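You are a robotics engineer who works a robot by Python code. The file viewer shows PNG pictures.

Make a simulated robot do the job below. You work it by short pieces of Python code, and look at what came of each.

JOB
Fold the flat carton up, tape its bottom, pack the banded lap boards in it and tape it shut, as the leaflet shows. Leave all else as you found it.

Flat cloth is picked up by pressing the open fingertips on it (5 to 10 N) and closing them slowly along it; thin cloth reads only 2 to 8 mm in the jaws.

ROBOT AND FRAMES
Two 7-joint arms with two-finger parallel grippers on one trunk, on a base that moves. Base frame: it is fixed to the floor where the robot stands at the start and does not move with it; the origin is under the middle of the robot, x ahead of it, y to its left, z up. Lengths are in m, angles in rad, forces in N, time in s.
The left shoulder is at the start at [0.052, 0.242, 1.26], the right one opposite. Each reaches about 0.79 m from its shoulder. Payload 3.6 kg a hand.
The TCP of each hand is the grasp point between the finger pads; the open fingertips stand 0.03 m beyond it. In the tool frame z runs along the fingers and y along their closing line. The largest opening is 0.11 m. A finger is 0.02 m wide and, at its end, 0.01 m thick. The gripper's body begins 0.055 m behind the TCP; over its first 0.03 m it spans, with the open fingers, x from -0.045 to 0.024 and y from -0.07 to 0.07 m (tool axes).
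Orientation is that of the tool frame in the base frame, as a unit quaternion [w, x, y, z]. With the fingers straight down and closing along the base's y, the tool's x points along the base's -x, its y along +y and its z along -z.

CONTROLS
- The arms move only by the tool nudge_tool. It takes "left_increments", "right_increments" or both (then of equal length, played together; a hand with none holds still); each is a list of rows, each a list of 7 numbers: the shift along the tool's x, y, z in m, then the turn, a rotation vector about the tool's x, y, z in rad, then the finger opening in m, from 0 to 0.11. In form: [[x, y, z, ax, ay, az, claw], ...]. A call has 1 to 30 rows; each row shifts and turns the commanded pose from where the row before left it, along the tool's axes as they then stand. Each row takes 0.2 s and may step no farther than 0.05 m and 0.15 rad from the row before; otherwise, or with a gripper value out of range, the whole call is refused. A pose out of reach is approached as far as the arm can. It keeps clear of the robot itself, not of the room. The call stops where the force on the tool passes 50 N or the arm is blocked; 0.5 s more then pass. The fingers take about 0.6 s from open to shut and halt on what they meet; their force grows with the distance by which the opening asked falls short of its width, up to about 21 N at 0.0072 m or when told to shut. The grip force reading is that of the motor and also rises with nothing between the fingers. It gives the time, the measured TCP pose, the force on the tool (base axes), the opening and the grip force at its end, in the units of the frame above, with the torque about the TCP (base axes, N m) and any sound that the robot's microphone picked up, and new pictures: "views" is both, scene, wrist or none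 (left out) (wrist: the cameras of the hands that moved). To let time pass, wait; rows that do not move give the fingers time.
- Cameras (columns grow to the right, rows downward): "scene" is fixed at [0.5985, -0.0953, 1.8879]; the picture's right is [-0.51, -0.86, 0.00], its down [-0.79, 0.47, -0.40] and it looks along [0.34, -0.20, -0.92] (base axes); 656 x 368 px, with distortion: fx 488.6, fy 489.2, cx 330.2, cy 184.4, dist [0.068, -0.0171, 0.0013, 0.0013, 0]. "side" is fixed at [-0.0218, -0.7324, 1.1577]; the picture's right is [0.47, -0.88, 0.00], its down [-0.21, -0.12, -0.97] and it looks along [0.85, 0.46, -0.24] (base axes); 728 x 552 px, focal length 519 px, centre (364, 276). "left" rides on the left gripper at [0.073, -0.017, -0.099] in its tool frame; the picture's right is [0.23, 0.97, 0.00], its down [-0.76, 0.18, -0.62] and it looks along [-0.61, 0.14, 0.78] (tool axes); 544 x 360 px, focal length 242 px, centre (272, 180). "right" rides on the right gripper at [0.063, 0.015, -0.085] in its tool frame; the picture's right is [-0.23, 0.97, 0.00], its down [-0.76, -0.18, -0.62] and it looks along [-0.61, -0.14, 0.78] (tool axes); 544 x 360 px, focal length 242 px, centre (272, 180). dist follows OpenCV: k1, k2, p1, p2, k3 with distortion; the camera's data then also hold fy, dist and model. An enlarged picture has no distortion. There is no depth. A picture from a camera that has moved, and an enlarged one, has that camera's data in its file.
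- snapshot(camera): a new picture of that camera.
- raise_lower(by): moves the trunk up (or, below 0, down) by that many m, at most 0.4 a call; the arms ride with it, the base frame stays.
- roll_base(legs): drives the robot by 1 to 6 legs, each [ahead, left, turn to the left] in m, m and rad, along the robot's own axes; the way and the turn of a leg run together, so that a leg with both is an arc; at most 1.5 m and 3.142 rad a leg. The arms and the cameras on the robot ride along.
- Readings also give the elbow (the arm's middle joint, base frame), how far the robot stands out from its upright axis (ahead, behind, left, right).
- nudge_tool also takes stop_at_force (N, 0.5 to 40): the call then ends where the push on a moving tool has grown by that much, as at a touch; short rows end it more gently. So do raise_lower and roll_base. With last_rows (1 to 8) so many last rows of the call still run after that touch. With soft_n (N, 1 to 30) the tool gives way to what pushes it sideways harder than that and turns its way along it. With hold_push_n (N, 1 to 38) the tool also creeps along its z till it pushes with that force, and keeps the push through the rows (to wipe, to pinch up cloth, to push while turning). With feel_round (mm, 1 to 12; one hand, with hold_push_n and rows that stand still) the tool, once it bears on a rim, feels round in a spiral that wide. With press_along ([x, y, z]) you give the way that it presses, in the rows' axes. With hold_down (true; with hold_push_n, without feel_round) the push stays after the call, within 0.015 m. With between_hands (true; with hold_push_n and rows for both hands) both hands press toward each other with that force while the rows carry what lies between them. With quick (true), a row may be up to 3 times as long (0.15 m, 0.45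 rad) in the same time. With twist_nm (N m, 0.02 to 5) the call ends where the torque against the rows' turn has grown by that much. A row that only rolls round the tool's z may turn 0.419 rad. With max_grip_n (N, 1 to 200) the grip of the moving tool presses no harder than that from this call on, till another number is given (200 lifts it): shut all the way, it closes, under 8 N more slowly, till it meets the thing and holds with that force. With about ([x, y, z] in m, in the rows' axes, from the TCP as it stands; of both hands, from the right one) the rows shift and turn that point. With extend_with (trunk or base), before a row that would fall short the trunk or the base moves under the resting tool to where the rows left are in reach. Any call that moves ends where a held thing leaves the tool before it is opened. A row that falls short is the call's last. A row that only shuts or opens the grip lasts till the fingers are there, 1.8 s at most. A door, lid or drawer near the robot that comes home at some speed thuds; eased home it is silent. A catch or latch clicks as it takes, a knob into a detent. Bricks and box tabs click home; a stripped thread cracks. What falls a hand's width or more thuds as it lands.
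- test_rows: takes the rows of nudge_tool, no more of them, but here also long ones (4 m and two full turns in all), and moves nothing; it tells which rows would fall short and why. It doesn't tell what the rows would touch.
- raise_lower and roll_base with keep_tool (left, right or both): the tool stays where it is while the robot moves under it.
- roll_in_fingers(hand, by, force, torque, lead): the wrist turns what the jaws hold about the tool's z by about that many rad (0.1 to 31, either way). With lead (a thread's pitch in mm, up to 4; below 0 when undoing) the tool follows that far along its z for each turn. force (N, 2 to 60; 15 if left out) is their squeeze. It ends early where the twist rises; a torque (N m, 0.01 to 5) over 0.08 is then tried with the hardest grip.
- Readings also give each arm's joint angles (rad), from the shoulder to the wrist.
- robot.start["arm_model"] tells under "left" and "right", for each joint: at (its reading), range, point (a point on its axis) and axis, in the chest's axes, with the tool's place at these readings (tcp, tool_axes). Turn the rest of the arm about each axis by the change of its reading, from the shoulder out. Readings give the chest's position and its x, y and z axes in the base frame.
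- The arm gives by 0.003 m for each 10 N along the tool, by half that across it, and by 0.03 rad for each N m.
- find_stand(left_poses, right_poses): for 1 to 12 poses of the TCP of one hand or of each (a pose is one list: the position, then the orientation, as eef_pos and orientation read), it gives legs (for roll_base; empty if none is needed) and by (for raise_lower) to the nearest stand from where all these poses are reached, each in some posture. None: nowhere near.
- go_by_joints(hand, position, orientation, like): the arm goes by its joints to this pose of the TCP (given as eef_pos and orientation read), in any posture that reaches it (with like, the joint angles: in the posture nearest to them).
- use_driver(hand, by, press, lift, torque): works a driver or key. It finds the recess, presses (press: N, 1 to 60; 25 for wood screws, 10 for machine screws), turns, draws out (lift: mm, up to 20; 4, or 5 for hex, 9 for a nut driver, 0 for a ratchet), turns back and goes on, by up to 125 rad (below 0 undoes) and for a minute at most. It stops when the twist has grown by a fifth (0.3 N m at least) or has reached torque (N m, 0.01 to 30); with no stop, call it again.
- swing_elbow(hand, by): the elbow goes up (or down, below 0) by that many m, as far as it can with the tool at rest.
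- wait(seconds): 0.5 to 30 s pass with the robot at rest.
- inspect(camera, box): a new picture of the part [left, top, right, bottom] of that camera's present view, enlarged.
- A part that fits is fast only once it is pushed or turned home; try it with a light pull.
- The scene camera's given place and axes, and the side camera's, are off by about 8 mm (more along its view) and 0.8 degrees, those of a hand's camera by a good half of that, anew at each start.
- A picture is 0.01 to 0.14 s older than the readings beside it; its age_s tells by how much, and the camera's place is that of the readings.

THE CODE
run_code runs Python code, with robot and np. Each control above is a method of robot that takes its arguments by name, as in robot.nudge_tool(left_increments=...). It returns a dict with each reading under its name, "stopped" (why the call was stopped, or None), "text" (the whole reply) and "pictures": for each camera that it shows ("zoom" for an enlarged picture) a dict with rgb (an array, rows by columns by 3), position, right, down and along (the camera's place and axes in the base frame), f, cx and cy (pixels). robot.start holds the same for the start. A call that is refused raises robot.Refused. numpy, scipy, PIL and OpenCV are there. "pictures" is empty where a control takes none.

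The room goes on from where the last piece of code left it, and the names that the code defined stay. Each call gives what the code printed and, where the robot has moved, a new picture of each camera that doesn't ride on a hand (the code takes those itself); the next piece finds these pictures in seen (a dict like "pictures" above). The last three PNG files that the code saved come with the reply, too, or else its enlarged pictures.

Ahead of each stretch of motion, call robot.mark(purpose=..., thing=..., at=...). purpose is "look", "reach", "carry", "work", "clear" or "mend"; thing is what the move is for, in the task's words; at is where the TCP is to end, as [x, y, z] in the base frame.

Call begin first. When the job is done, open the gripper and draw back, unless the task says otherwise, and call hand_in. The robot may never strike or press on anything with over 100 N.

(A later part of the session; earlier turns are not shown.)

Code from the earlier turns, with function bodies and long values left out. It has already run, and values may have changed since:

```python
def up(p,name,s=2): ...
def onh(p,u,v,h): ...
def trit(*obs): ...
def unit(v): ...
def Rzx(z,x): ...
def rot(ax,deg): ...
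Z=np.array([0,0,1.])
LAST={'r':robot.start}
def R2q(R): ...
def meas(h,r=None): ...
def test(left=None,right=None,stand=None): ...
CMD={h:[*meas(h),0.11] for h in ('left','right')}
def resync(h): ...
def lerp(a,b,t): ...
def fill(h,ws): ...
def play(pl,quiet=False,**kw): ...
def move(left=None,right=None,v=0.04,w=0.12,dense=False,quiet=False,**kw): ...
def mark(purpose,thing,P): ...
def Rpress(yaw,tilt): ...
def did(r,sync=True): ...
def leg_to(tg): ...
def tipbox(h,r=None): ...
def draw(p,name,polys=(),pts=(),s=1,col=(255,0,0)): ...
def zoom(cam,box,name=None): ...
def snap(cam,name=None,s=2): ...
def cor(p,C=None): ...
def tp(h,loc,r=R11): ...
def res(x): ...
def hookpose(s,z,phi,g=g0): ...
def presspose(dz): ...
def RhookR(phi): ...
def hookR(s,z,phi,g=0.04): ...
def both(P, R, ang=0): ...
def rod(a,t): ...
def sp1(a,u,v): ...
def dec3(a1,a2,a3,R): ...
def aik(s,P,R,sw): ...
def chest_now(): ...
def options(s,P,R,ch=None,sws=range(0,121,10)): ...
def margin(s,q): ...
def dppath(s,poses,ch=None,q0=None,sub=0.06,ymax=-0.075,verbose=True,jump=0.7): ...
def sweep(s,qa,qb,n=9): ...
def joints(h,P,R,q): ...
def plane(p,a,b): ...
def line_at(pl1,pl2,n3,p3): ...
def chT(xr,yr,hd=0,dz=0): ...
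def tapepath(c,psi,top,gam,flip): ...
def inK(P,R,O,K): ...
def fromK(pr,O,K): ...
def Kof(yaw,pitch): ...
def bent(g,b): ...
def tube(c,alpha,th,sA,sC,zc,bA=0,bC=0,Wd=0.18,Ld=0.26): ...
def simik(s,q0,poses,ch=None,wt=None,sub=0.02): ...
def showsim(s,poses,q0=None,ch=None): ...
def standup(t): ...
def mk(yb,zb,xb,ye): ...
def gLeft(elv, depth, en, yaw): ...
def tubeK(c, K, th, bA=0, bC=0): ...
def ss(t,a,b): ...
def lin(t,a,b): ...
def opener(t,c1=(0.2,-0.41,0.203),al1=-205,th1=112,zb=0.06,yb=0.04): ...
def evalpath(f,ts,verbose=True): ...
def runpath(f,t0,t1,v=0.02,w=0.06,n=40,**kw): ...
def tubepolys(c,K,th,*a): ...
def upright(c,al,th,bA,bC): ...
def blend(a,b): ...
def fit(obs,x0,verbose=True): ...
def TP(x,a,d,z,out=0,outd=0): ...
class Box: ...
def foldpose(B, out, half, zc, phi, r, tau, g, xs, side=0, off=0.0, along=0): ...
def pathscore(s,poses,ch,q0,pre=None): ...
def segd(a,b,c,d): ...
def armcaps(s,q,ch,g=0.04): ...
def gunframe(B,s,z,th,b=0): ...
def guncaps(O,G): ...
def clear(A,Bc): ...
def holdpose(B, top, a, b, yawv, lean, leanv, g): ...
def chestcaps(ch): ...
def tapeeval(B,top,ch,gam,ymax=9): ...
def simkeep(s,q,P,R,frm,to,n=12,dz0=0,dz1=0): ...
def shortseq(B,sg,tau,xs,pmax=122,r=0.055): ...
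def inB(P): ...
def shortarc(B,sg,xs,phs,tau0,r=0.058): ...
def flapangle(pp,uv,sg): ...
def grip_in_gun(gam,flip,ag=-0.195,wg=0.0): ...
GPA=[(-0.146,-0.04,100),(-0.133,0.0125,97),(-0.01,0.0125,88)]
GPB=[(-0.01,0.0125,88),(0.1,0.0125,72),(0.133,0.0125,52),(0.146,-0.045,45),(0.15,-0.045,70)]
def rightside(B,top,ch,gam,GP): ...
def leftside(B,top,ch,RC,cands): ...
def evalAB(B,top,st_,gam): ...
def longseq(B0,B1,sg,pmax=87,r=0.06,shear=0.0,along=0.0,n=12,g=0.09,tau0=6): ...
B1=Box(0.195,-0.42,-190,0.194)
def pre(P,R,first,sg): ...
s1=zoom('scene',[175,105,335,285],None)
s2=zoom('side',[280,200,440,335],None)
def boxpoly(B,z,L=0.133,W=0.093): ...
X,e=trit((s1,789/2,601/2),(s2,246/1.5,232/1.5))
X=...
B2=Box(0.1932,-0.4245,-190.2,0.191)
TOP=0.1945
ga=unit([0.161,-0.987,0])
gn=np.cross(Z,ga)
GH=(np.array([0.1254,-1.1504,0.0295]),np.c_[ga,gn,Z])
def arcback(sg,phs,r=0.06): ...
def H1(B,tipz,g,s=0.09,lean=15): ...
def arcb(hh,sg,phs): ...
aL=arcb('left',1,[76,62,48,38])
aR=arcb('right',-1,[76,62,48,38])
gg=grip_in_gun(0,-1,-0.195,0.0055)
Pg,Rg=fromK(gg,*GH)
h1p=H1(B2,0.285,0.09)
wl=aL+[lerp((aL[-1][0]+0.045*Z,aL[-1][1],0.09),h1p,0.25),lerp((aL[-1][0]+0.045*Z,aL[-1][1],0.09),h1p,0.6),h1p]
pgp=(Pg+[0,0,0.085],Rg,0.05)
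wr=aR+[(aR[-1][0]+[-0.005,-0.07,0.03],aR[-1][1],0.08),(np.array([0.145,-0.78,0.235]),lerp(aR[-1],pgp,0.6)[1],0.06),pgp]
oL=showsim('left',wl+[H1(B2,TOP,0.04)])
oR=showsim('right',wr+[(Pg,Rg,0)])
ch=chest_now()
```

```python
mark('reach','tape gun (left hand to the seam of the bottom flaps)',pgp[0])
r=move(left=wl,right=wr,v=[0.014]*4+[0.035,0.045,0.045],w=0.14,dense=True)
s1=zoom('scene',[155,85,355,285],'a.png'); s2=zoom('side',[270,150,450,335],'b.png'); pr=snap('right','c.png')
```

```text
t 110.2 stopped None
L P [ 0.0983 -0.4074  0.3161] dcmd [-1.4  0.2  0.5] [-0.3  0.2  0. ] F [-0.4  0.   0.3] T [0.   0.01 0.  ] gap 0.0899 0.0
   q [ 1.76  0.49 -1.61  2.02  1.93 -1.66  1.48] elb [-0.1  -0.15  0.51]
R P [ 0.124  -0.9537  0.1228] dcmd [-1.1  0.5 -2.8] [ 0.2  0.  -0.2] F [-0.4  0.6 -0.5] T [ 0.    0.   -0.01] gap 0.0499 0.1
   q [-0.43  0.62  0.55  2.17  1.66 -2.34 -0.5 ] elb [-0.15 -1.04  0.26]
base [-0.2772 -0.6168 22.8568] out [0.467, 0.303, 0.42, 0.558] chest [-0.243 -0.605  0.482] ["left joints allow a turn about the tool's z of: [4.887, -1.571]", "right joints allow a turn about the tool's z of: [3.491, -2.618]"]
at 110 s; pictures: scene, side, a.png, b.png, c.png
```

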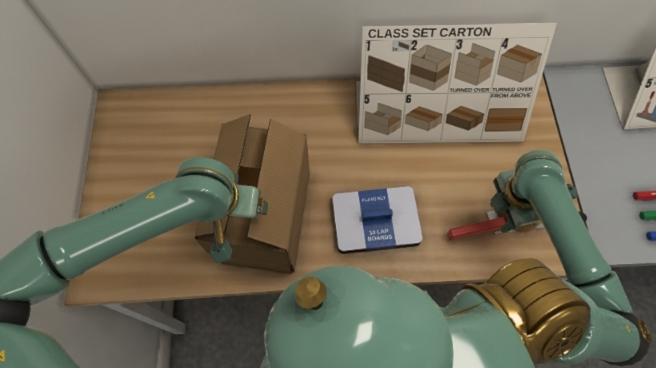

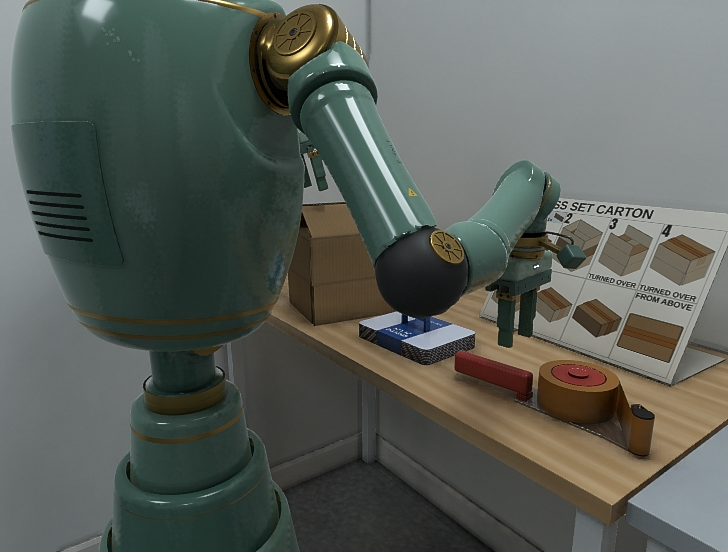

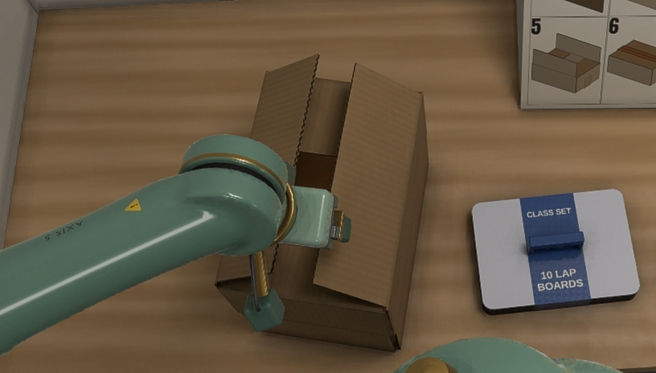

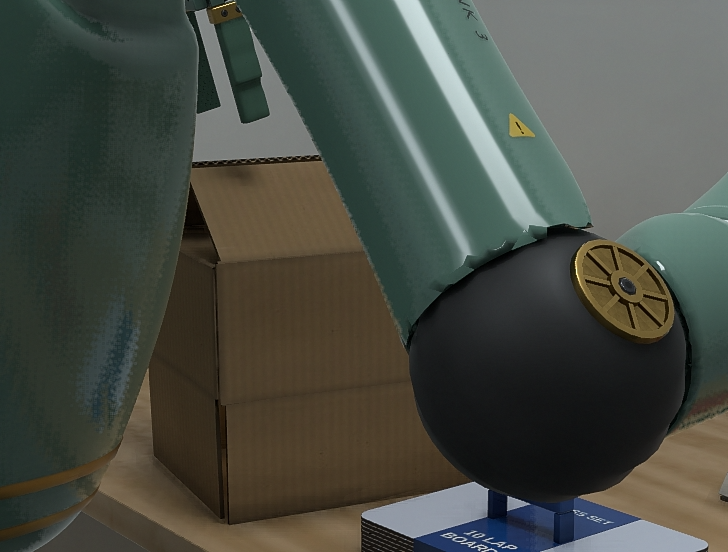

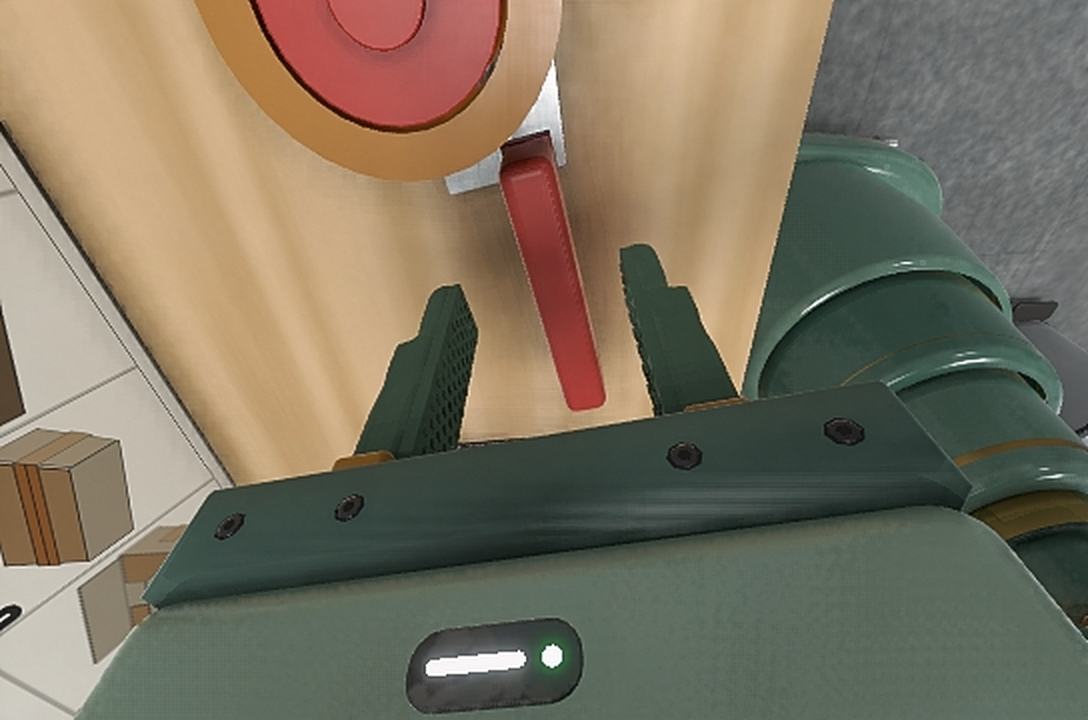

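```python
def gp(a,n,w,F=None):
    O,G=F or GH; return O+G@[a,n,w]
hz=zoom('right',[190,40,370,220],None)
polys=[[gp(-0.166,0.0183,0.0165),gp(-0.166,0.0403,0.0165),gp(-0.293,0.0403,0.0165),gp(-0.293,0.0183,0.0165)],
       [gp(-0.205,0.0183,0.0165),gp(-0.205,0.0403,0.0165),gp(-0.185,0.0403,0.0165),gp(-0.185,0.0183,0.0165)],
       [gp(-0.105+0.055*np.cos(t),0.058+0.055*np.sin(t),0.024) for t in np.linspace(0,6.28,40)]]
draw(hz,'a.png',polys,s=2)
pl=snap('left',None)
def flappoly(B,sg,ph):
    p=np.radians(ph); w1=sg*(0.09-0.089*np.sin(p)+0.003*np.cos(p)); z1=B.zl+0.089*np.cos(p)+0.003*np.sin(p)
    return [B.P(0.128,sg*0.092,B.zl+0.002),B.P(0.128,w1,z1),B.P(-0.128,w1,z1),B.P(-0.128,sg*0.092,B.zl+0.002)]
draw(pl,'b.png',[flappoly(B2,1,54),flappoly(B2,-1,54)],s=2)
draw(s1,'c.png',[flappoly(B2,1,54),flappoly(B2,-1,54)],s=2)
```

```text
at 110 s; pictures: a.png, b.png, c.png
```

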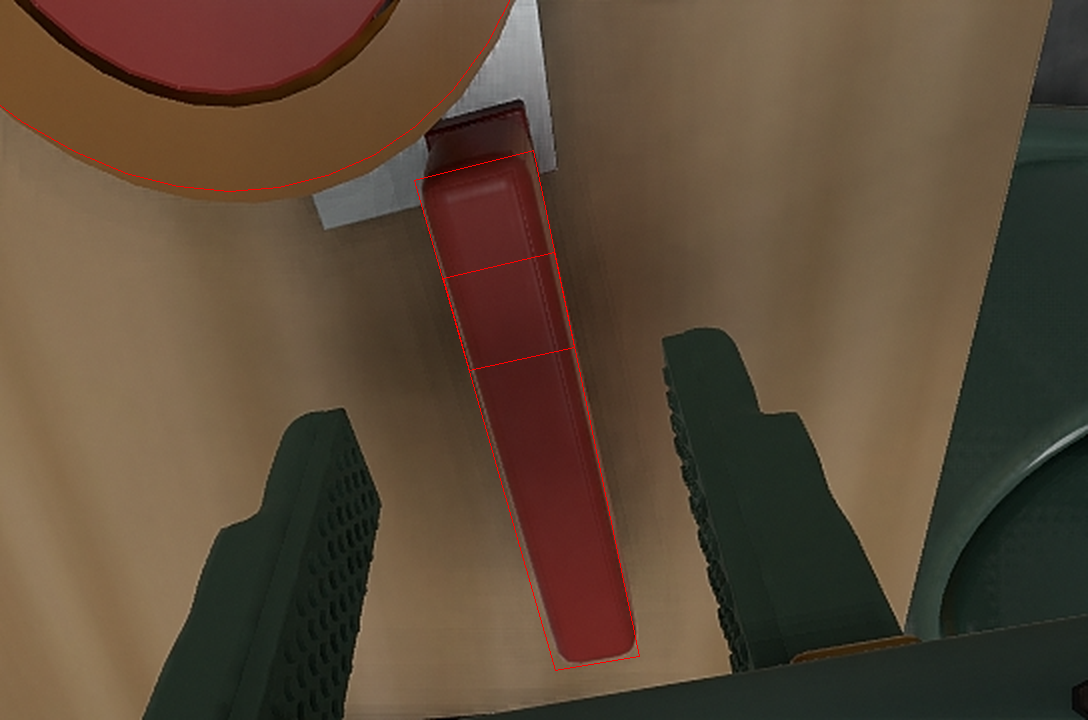

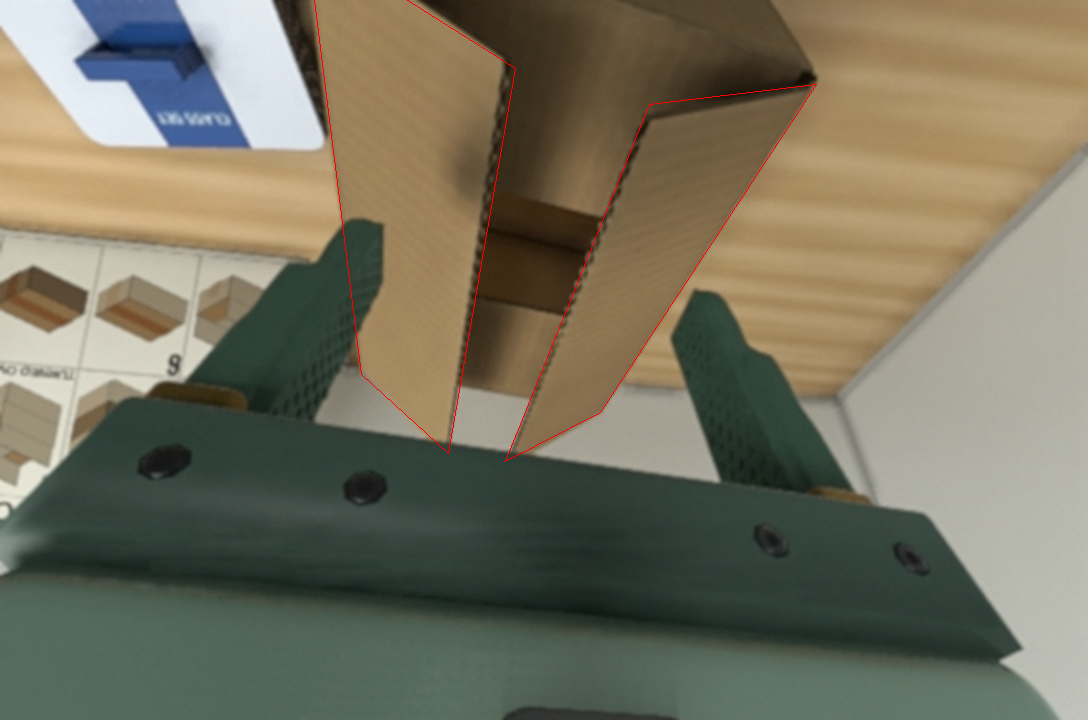

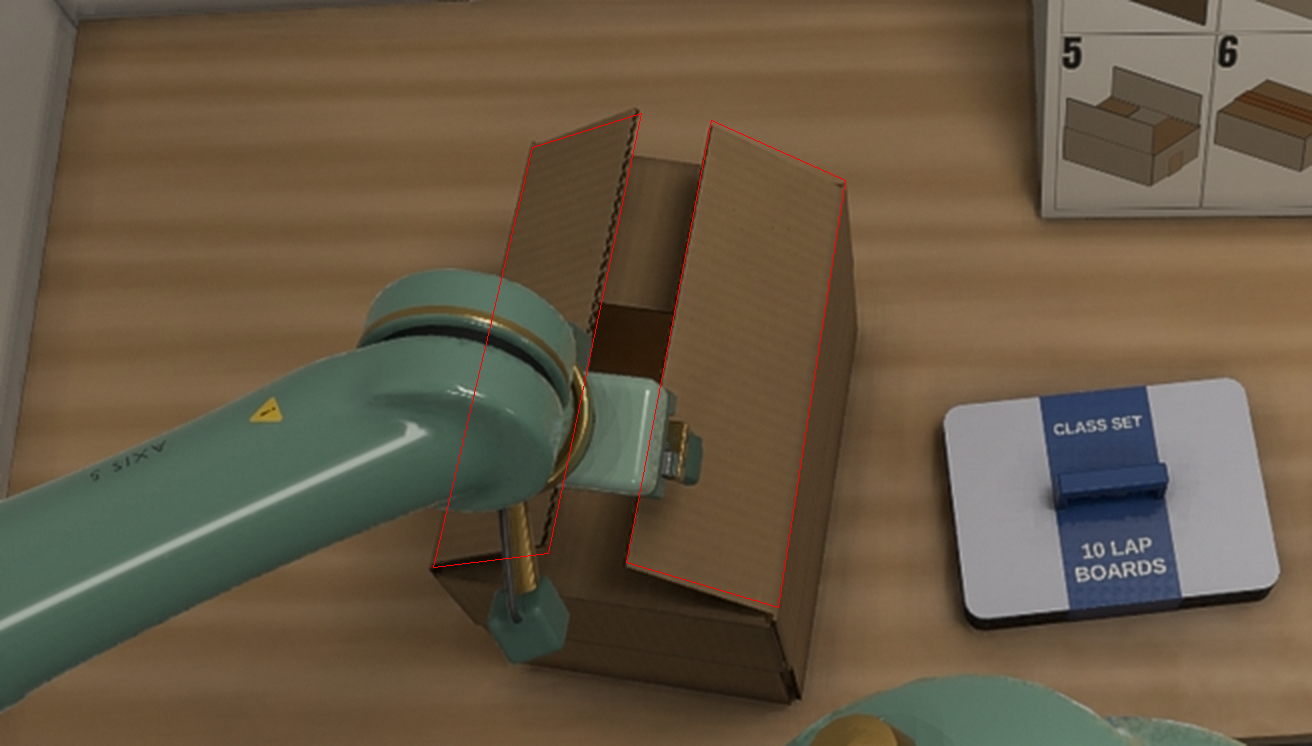

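```python
gg=grip_in_gun(0,-1,-0.193,0.0058); Pg,Rg=fromK(gg,*GH)
zs_=[0.268,0.251,0.238,0.229,0.221,0.213,0.205,0.198,0.193,0.1895,0.1895]
gs_=[0.083,0.076,0.076,0.070,0.061,0.054,0.048,0.044,0.044,0.044,0.044]
wl=[H1(B2,z_,g_) for z_,g_ in zip(zs_,gs_)]
hs=[0.07,0.055,0.042,0.030,0.020,0.012,0.006,0.002,0,0,0]
wr=[(Pg+[0,0,d],Rg,0.046) for d in hs]
mark('reach','tape gun (left hand presses the bottom flaps shut)',Pg)
r=play({'left':wl,'right':wr})
s1=zoom('scene',[155,85,355,285],'a.png'); pl=snap('left','b.png'); pr=snap('right','c.png')
```

```text
t 113.1 stopped None
L P [ 0.0971 -0.4077  0.2248] dcmd [-0.1  0.5 -3.7] [-0.1  0.1 -0.1] F [-1.2  1.2 13.3] T [-0.08  0.08 -0.02] gap 0.0431 0.0
   q [ 1.56  0.48 -1.69  1.99  1.65 -1.56  1.45] elb [-0.1  -0.15  0.45]
R P [ 0.1242 -0.9548  0.0363] dcmd [-0.9 -0.4 -1. ] [ 0.2  0.  -0.2] F [-1.3  0.2  0.7] T [ 0.04 -0.    0.01] gap 0.046 0.1
   q [-0.34  0.42  0.48  1.95  1.26 -2.09 -0.87] elb [-0.16 -0.99  0.22]
base [-0.2772 -0.6168 22.8568] out [0.46, 0.303, 0.42, 0.56] chest [-0.244 -0.605  0.482] ["left joints allow a turn about the tool's z of: [4.363, -1.571]", "right joints allow a turn about the tool's z of: [2.793, -2.269]"]
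at 113 s; pictures: scene, side, a.png, b.png, c.png
```

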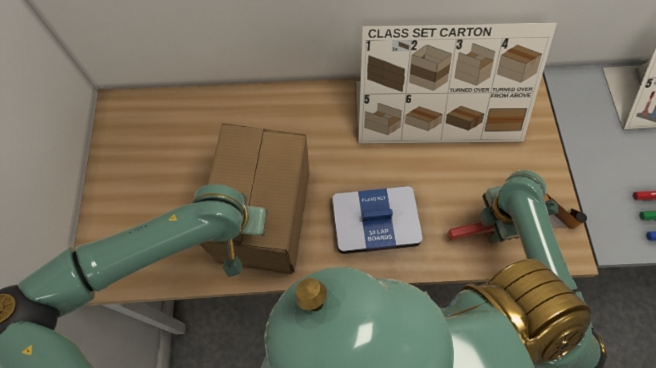

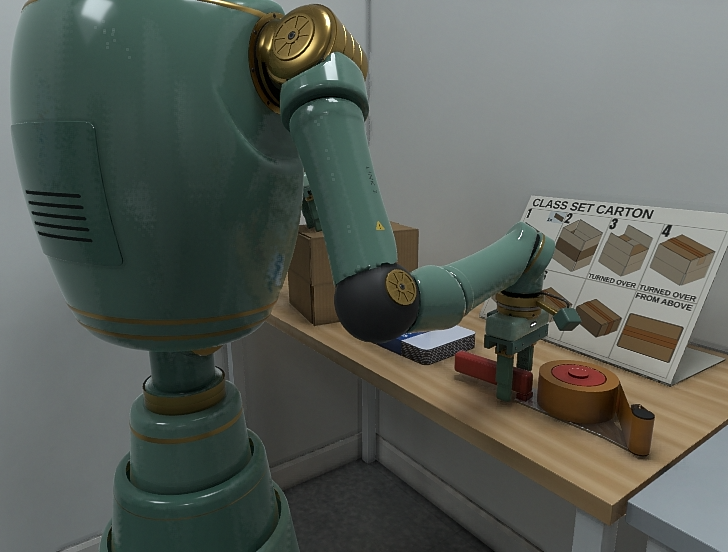

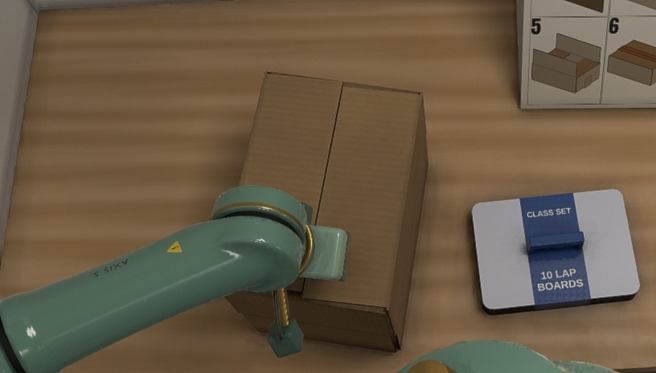

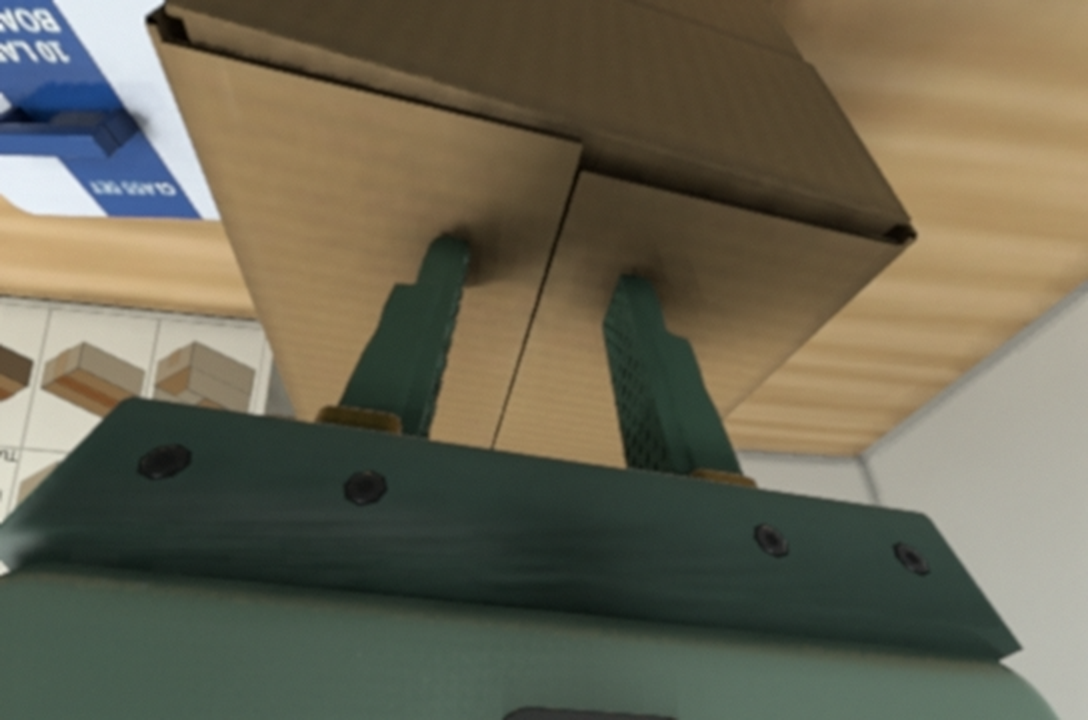

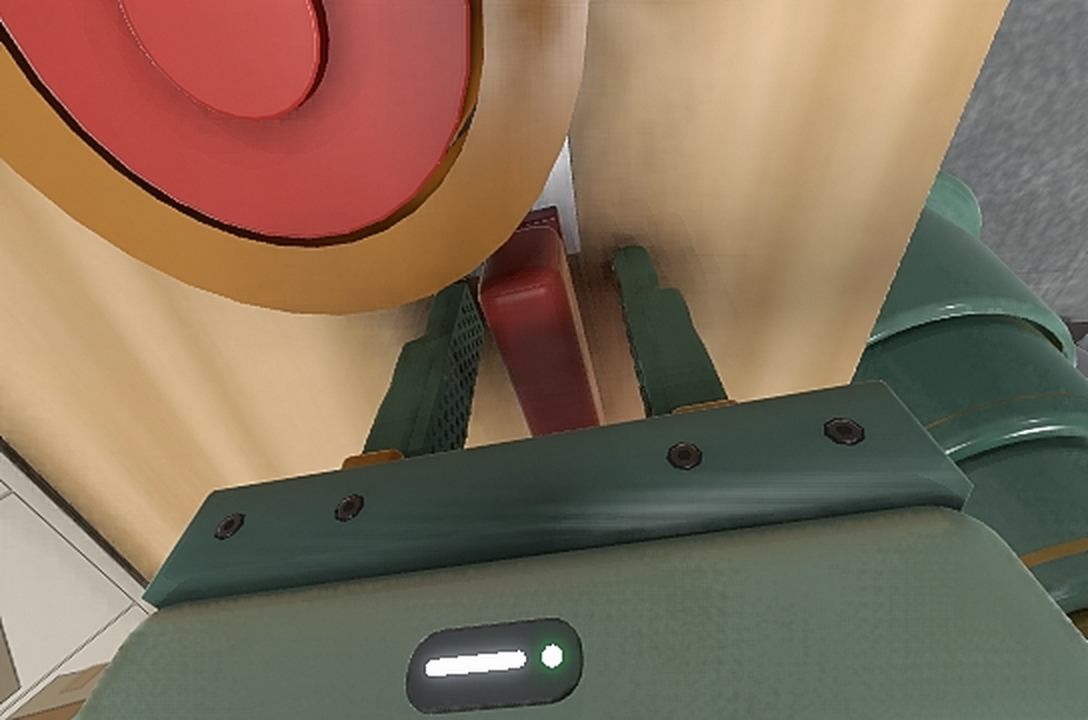

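```python
def inBx(X,B): return np.round([(X-B.c)@B.u,(X-B.c)@B.w,X[2]],4)
lz=zoom('left',[60,0,480,230],None); up(lz,'a.png',2)
for uv in [(583,143),(580,171),(185,45),(895,243)]: print(inBx(onh(pl,uv[0]/2,uv[1]/2,0.1938),B2))
s1=zoom('scene',[205,110,325,170],None); up(s1,'b.png',2)
```

```text
[ 0.1334 -0.003   0.1938]
[ 0.1265 -0.0016  0.1938]
[ 0.1332 -0.0868  0.1938]
[0.1274 0.0856 0.1938]
at 113 s; pictures: a.png, b.png
```

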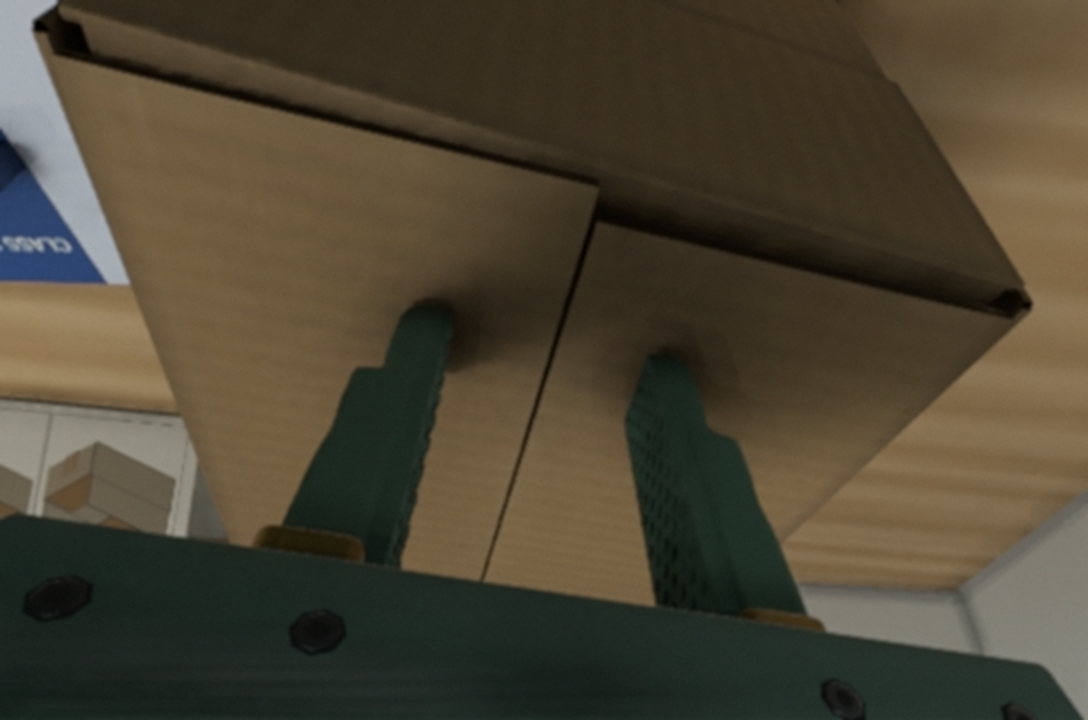

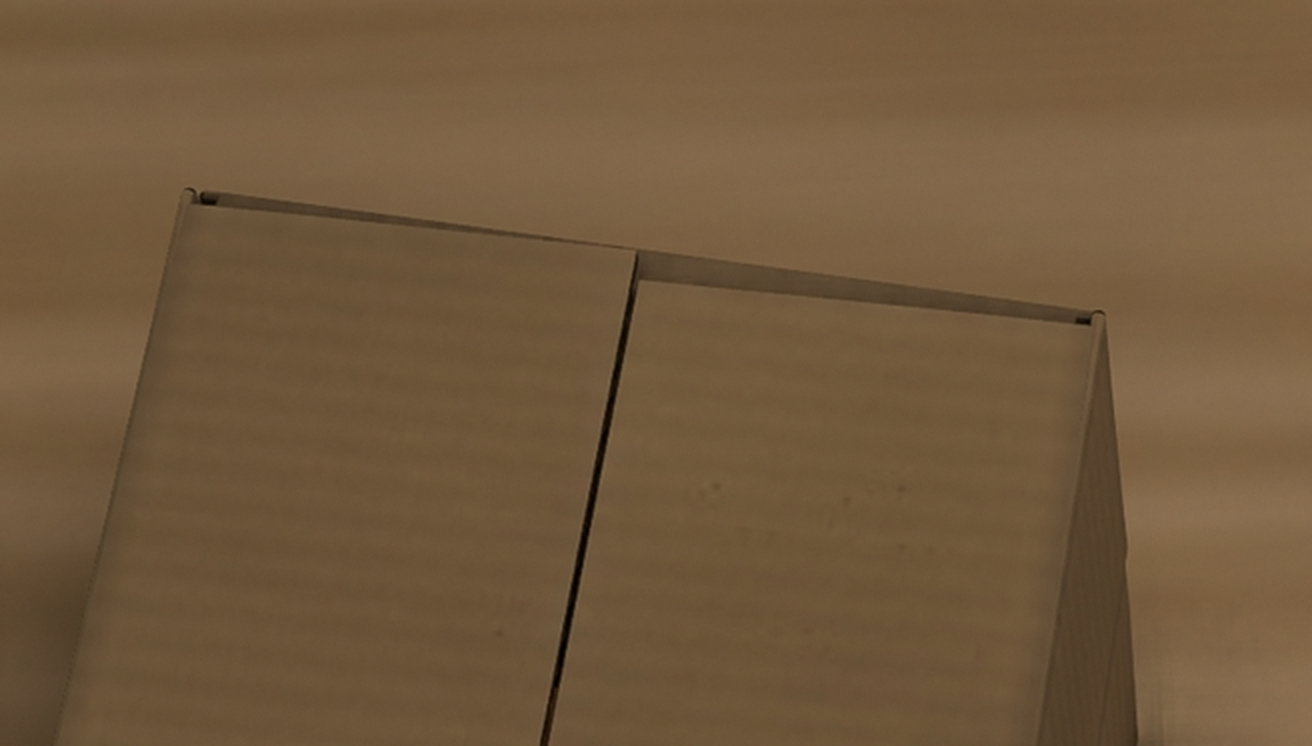

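```python
PL,RL,gL=CMD['left']; piv=B2.P(0.088,0,0.194)
def twistp(deg): Q=rot(Z,deg); return (piv+Q@(PL-piv),Q@RL,gL)
wl=[twistp(d) for d in (1.5,3.5,5.5,7.2,7.2)]
wr=[(Pg,Rg,g_) for g_ in (0.028,0.0,0.0,0.0,0.0)]
mark('reach','tape gun (left hand squares the carton)',Pg)
r=play({'left':wl,'right':wr})
GIH=inK(*GH,*meas('right'))   # gun frame in the hand
mark('carry','tape gun',Pg+0.035*Z)
r=move(right=[(Pg+0.008*Z,None,None),(Pg+0.035*Z,None,None)],v=[0.004,0.014])
pl=snap('left','a.png'); pr=snap('right','b.png'); g2=zoom('side',[440,300,680,480],'c.png')
```

```text
t 114.3 stopped None
L P [ 0.096  -0.408   0.2264] dcmd [ 0.9 -0.4 -5.3] [-0.   0.1  0.3] F [-1.  -0.7 11.6] T [-0.    0.05 -0.13] gap 0.0446 0.0
   q [ 1.57  0.46 -1.71  2.    1.65 -1.58  1.61] elb [-0.09 -0.16  0.45]
R P [ 0.123  -0.9561  0.0368] dcmd [ 0.2  0.9 -1.5] [ 0.   0.  -0.4] F [ 0.3 -0.6  0.6] T [-0.03  0.01  0.09] gap 0.0222 20.4
   q [-0.34  0.42  0.48  1.96  1.26 -2.09 -0.87] elb [-0.16 -0.98  0.22]
base [-0.2772 -0.6168 22.8568] out [0.454, 0.303, 0.415, 0.56] chest [-0.244 -0.605  0.482] ["left joints allow a turn about the tool's z of: [4.538, -1.396]", "right joints allow a turn about the tool's z of: [2.793, -2.269]"]
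t 115.4 stopped None
L P [ 0.096  -0.408   0.2263] dcmd [ 0.9 -0.4 -5.2] [ 0.  -0.   0.2] F [-0.6  0.8 11.8] T [-0.08  0.06 -0.1 ] gap 0.0446 0.0
   q [ 1.57  0.46 -1.71  2.    1.65 -1.58  1.61] elb [-0.09 -0.16  0.45]
R P [ 0.1228 -0.9553  0.0719] dcmd [ 0.5  0.1 -1.6] [-0.4 -0.  -0.2] F [ 0.  -0.1 -3. ] T [0.22 0.11 0.03] gap 0.0222 21.7
   q [-0.36  0.46  0.52  2.05  1.42 -2.23 -0.73] elb [-0.16 -1.    0.22]
base [-0.2772 -0.6168 22.8568] out [0.454, 0.303, 0.415, 0.56] chest [-0.244 -0.605  0.482] ["right joints allow a turn about the tool's z of: [4.189, -2.269]"]
at 115 s; pictures: scene, side, a.png, b.png, c.png
```

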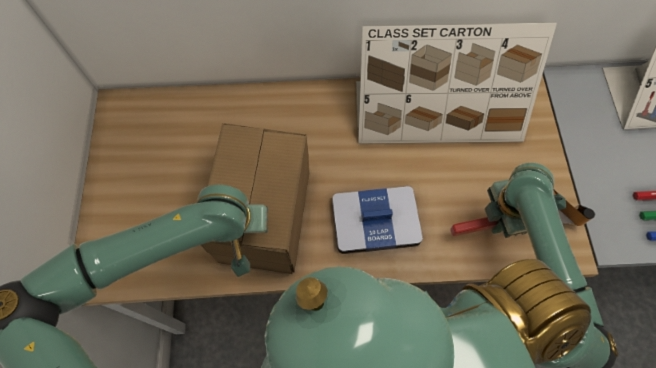

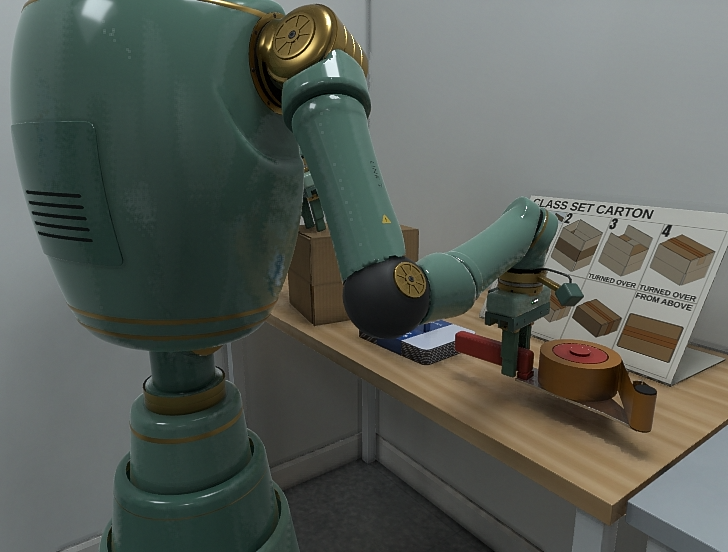

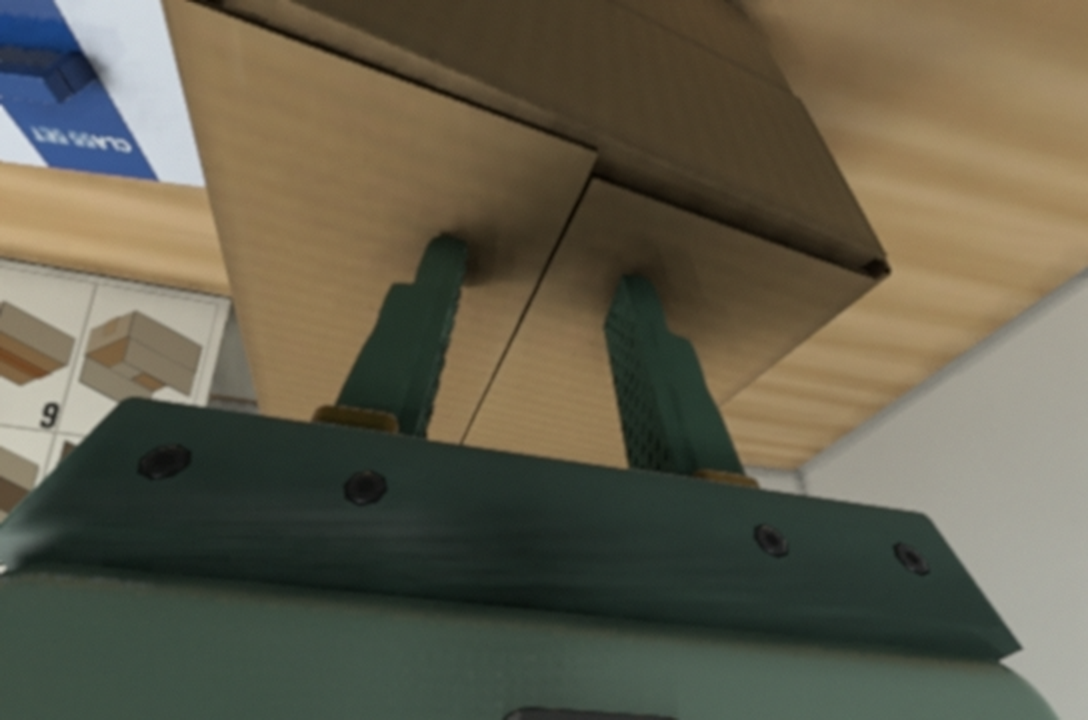

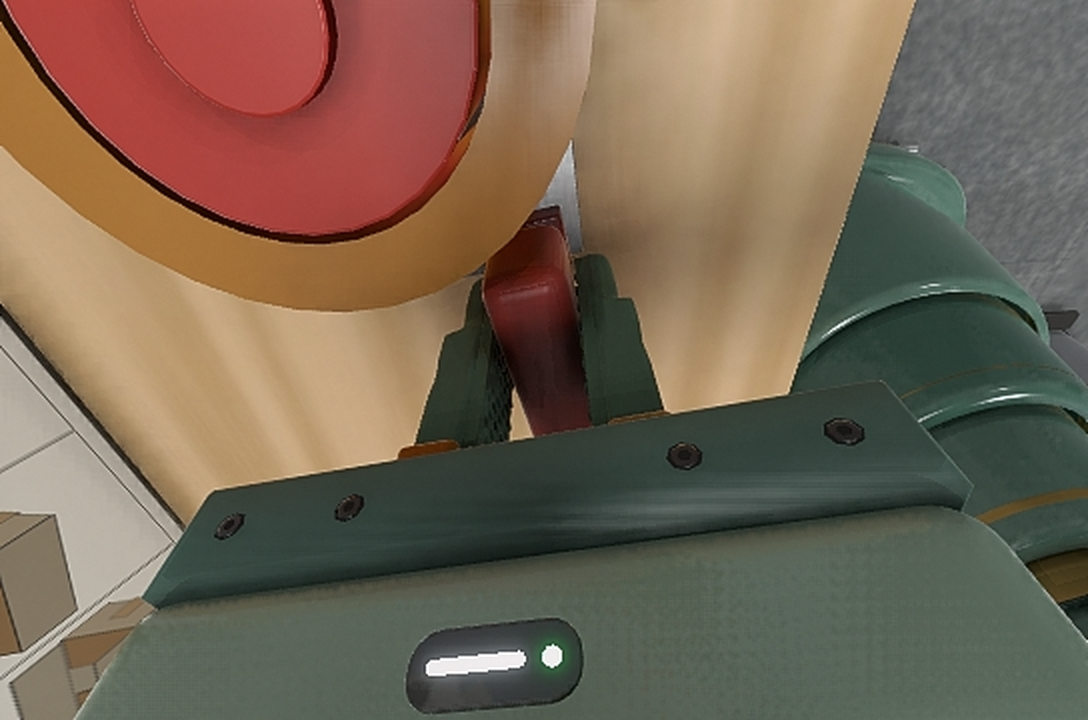

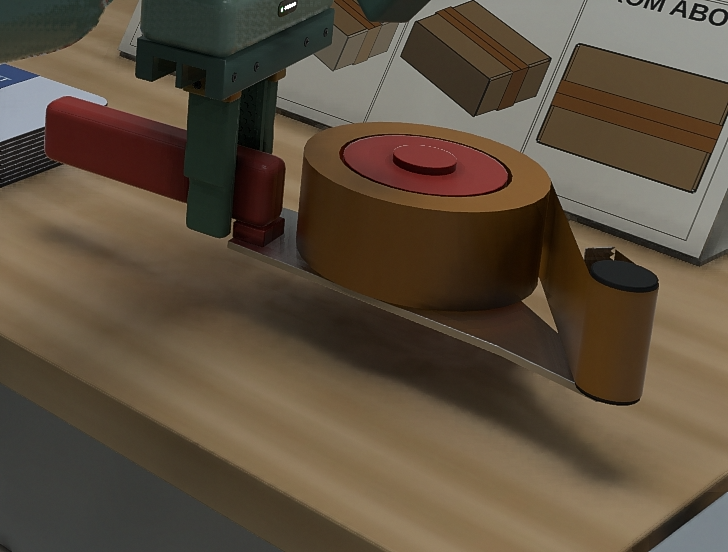

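```python
def gun_now():
    P,R=meas('right'); return P+R@GIH[0],R@GIH[1]
def hand_for(F,g=0.0):
    R=F[1]@GIH[1].T; return (F[0]-R@GIH[0],R,g)
def gunpolys(F):
    c=lambda a,n,r,w:[gp(a+r*np.cos(t),n+r*np.sin(t),w,F) for t in np.linspace(0,6.283,30)]
    return [c(0,0,0.0125,0.026),c(0,0,0.0125,-0.026),c(-0.105,0.058,0.056,0.024),c(-0.105,0.058,0.056,-0.024),
            [gp(-0.166,0.0183,0.0165,F),gp(-0.166,0.0403,0.0165,F),gp(-0.293,0.0403,0.0165,F),gp(-0.293,0.0183,0.0165,F)],
            [gp(-0.0116,0.0251,0.026,F),gp(-0.0116,0.0251,-0.026,F)]]
print(np.round(GIH[0],4),np.round(GIH[1],3))
draw(g2,'a.png',gunpolys(gun_now()),s=1.5)
s1=zoom('scene',[195,110,325,285],None)
for nm,uv in []: pass
draw(s1,'b.png',[boxpoly(B2,0.194,0.1315,0.0915),[B2.P(-0.133,0,0.194),B2.P(0.133,0,0.194)]],s=2)
P0,R0,_=CMD['right']
e=hand_for(gunframe(B2,-0.160,0.152,108))
w1=(np.array([0.135,-0.92,0.17]),lerp(CMD['right'],e,0.15)[1],0.0)
w2=(np.array([0.20,-0.78,0.31]),lerp(CMD['right'],e,0.55)[1],0.0)
w3=(np.array([0.34,-0.60,0.395]),lerp(CMD['right'],e,0.92)[1],0.0)
w4=hand_for(gunframe(B2,-0.168,0.185,108,-0.03))
wr=[w1,w2,w3,w4,e]
rest=[hand_for(gunframe(B2,s,z,th)) for s,z,th in [(-0.14,0.152,108),(-0.14,0.194,104),(-0.13,0.206,100),(-0.07,0.206,95),(-0.01,0.206,90)]]
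o=showsim('right',wr+rest); ch=chest_now(); LC=armcaps('left',np.array(LAST['r']['left_joint angles']),ch,0.044)
for p,oo in zip(wr+rest,o):
    F=(p[0]+p[1]@GIH[0],p[1]@GIH[1]); RC=armcaps('right',oo[0],ch,0.022)+guncaps(*F)
    print(np.round(p[0],3),'roller',np.round(F[0],3),inBx(F[0],B2),'roll',np.round(gp(-0.105,0.058,0,F),3),np.round(clear(RC,LC)[0],3),clear(RC,LC)[1],np.round(clear(RC[1:],chestcaps(ch))[0],3))
test(right=wr+rest)
```

```text
[0.1919 0.0303 0.0073] [[ 1.     0.007  0.   ]
 [ 0.007 -1.     0.   ]
 [ 0.     0.    -1.   ]]
r [-0.4   0.74  0.62  2.17  2.01 -2.31 -0.32] m 0.34 elb [-0.12 -1.06  0.28] wr [ 0.14 -0.96  0.35] err 0.000
r [ 0.03  0.87  0.42  2.09  2.34 -1.91 -0.02] m 0.42 elb [-0.02 -1.04  0.29] wr [ 0.2  -0.93  0.43] err 0.000
r [ 0.68  0.38  0.08  1.64  1.96 -1.54 -0.08] m 0.78 elb [ 0.08 -0.86  0.26] wr [ 0.31 -0.79  0.42] err 0.000
r [ 1.    0.13  0.11  0.91  1.85 -1.39 -0.59] m 0.53 elb [ 0.13 -0.76  0.31] wr [ 0.4  -0.69  0.36] err 0.000
r [ 1.02  0.07  0.12  0.77  1.82 -1.34 -0.74] m 0.47 elb [ 0.12 -0.74  0.32] wr [ 0.4  -0.66  0.33] err 0.000
r [ 0.92  0.05  0.1   0.95  1.8  -1.32 -0.66] m 0.45 elb [ 0.11 -0.74  0.29] wr [ 0.38 -0.66  0.33] err 0.000
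r [ 0.92  0.06  0.05  1.13  1.74 -1.31 -0.53] m 0.46 elb [ 0.11 -0.74  0.29] wr [ 0.37 -0.66  0.37] err 0.000
r [ 0.87  0.06  0.02  1.28  1.69 -1.3  -0.48] m 0.46 elb [ 0.1  -0.74  0.28] wr [ 0.35 -0.65  0.39] err 0.000
r [ 0.69  0.02 -0.05  1.64  1.55 -1.27 -0.36] m 0.42 elb [ 0.05 -0.75  0.24] wr [ 0.27 -0.64  0.39] err 0.000
r [ 0.53 -0.04 -0.14  1.93  1.38 -1.27 -0.27] m 0.37 elb [ 0.01 -0.74  0.21] wr [ 0.2  -0.63  0.4 ] err 0.000
[ 0.135 -0.92   0.17 ] roller [ 0.12  -1.107  0.118] [-0.0492 -0.6843  0.1176] roll [ 0.17  -1.     0.142] 0.336 up-wr 0.253
[ 0.2  -0.78  0.31] roller [ 0.144 -0.894  0.163] [-0.0349 -0.4706  0.1626] roll [ 0.216 -0.832  0.236] 0.256 handle-body 0.279
[ 0.34  -0.6    0.395] roller [ 0.259 -0.603  0.218] [-0.096  -0.164   0.2184] roll [ 0.344 -0.604  0.303] 0.192 roller-f2 0.216
[ 0.437 -0.506  0.359] roller [ 0.353 -0.484  0.185] [-0.168 -0.03   0.185] roll [ 0.439 -0.499  0.267] 0.22 up-body 0.205
[ 0.435 -0.475  0.326] roller [ 0.351 -0.453  0.152] [-0.16  -0.     0.152] roll [ 0.437 -0.468  0.234] 0.201 up-body 0.196
[ 0.415 -0.472  0.326] roller [ 0.331 -0.449  0.152] [-0.14  -0.     0.152] roll [ 0.417 -0.465  0.234] 0.2 up-body 0.182
[ 0.403 -0.47   0.373] roller [ 0.331 -0.449  0.194] [-0.14  -0.     0.194] roll [ 0.411 -0.464  0.282] 0.2 roller-f2 0.183
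[ 0.381 -0.466  0.39 ] roller [ 0.321 -0.448  0.206] [-0.13  -0.     0.206] roll [ 0.395 -0.461  0.299] 0.19 roller-f2 0.175
[ 0.306 -0.452  0.395] roller [ 0.262 -0.437  0.206] [-0.07   0.     0.206] roll [ 0.328 -0.449  0.306] 0.123 body-wr 0.139
[ 0.23  -0.439  0.398] roller [ 0.203 -0.426  0.206] [-0.01   0.     0.206] roll [ 0.26  -0.437  0.311] 0.055 body-wr 0.099
every row is in reach
at 115 s; pictures: scene, side, a.png, b.png
```

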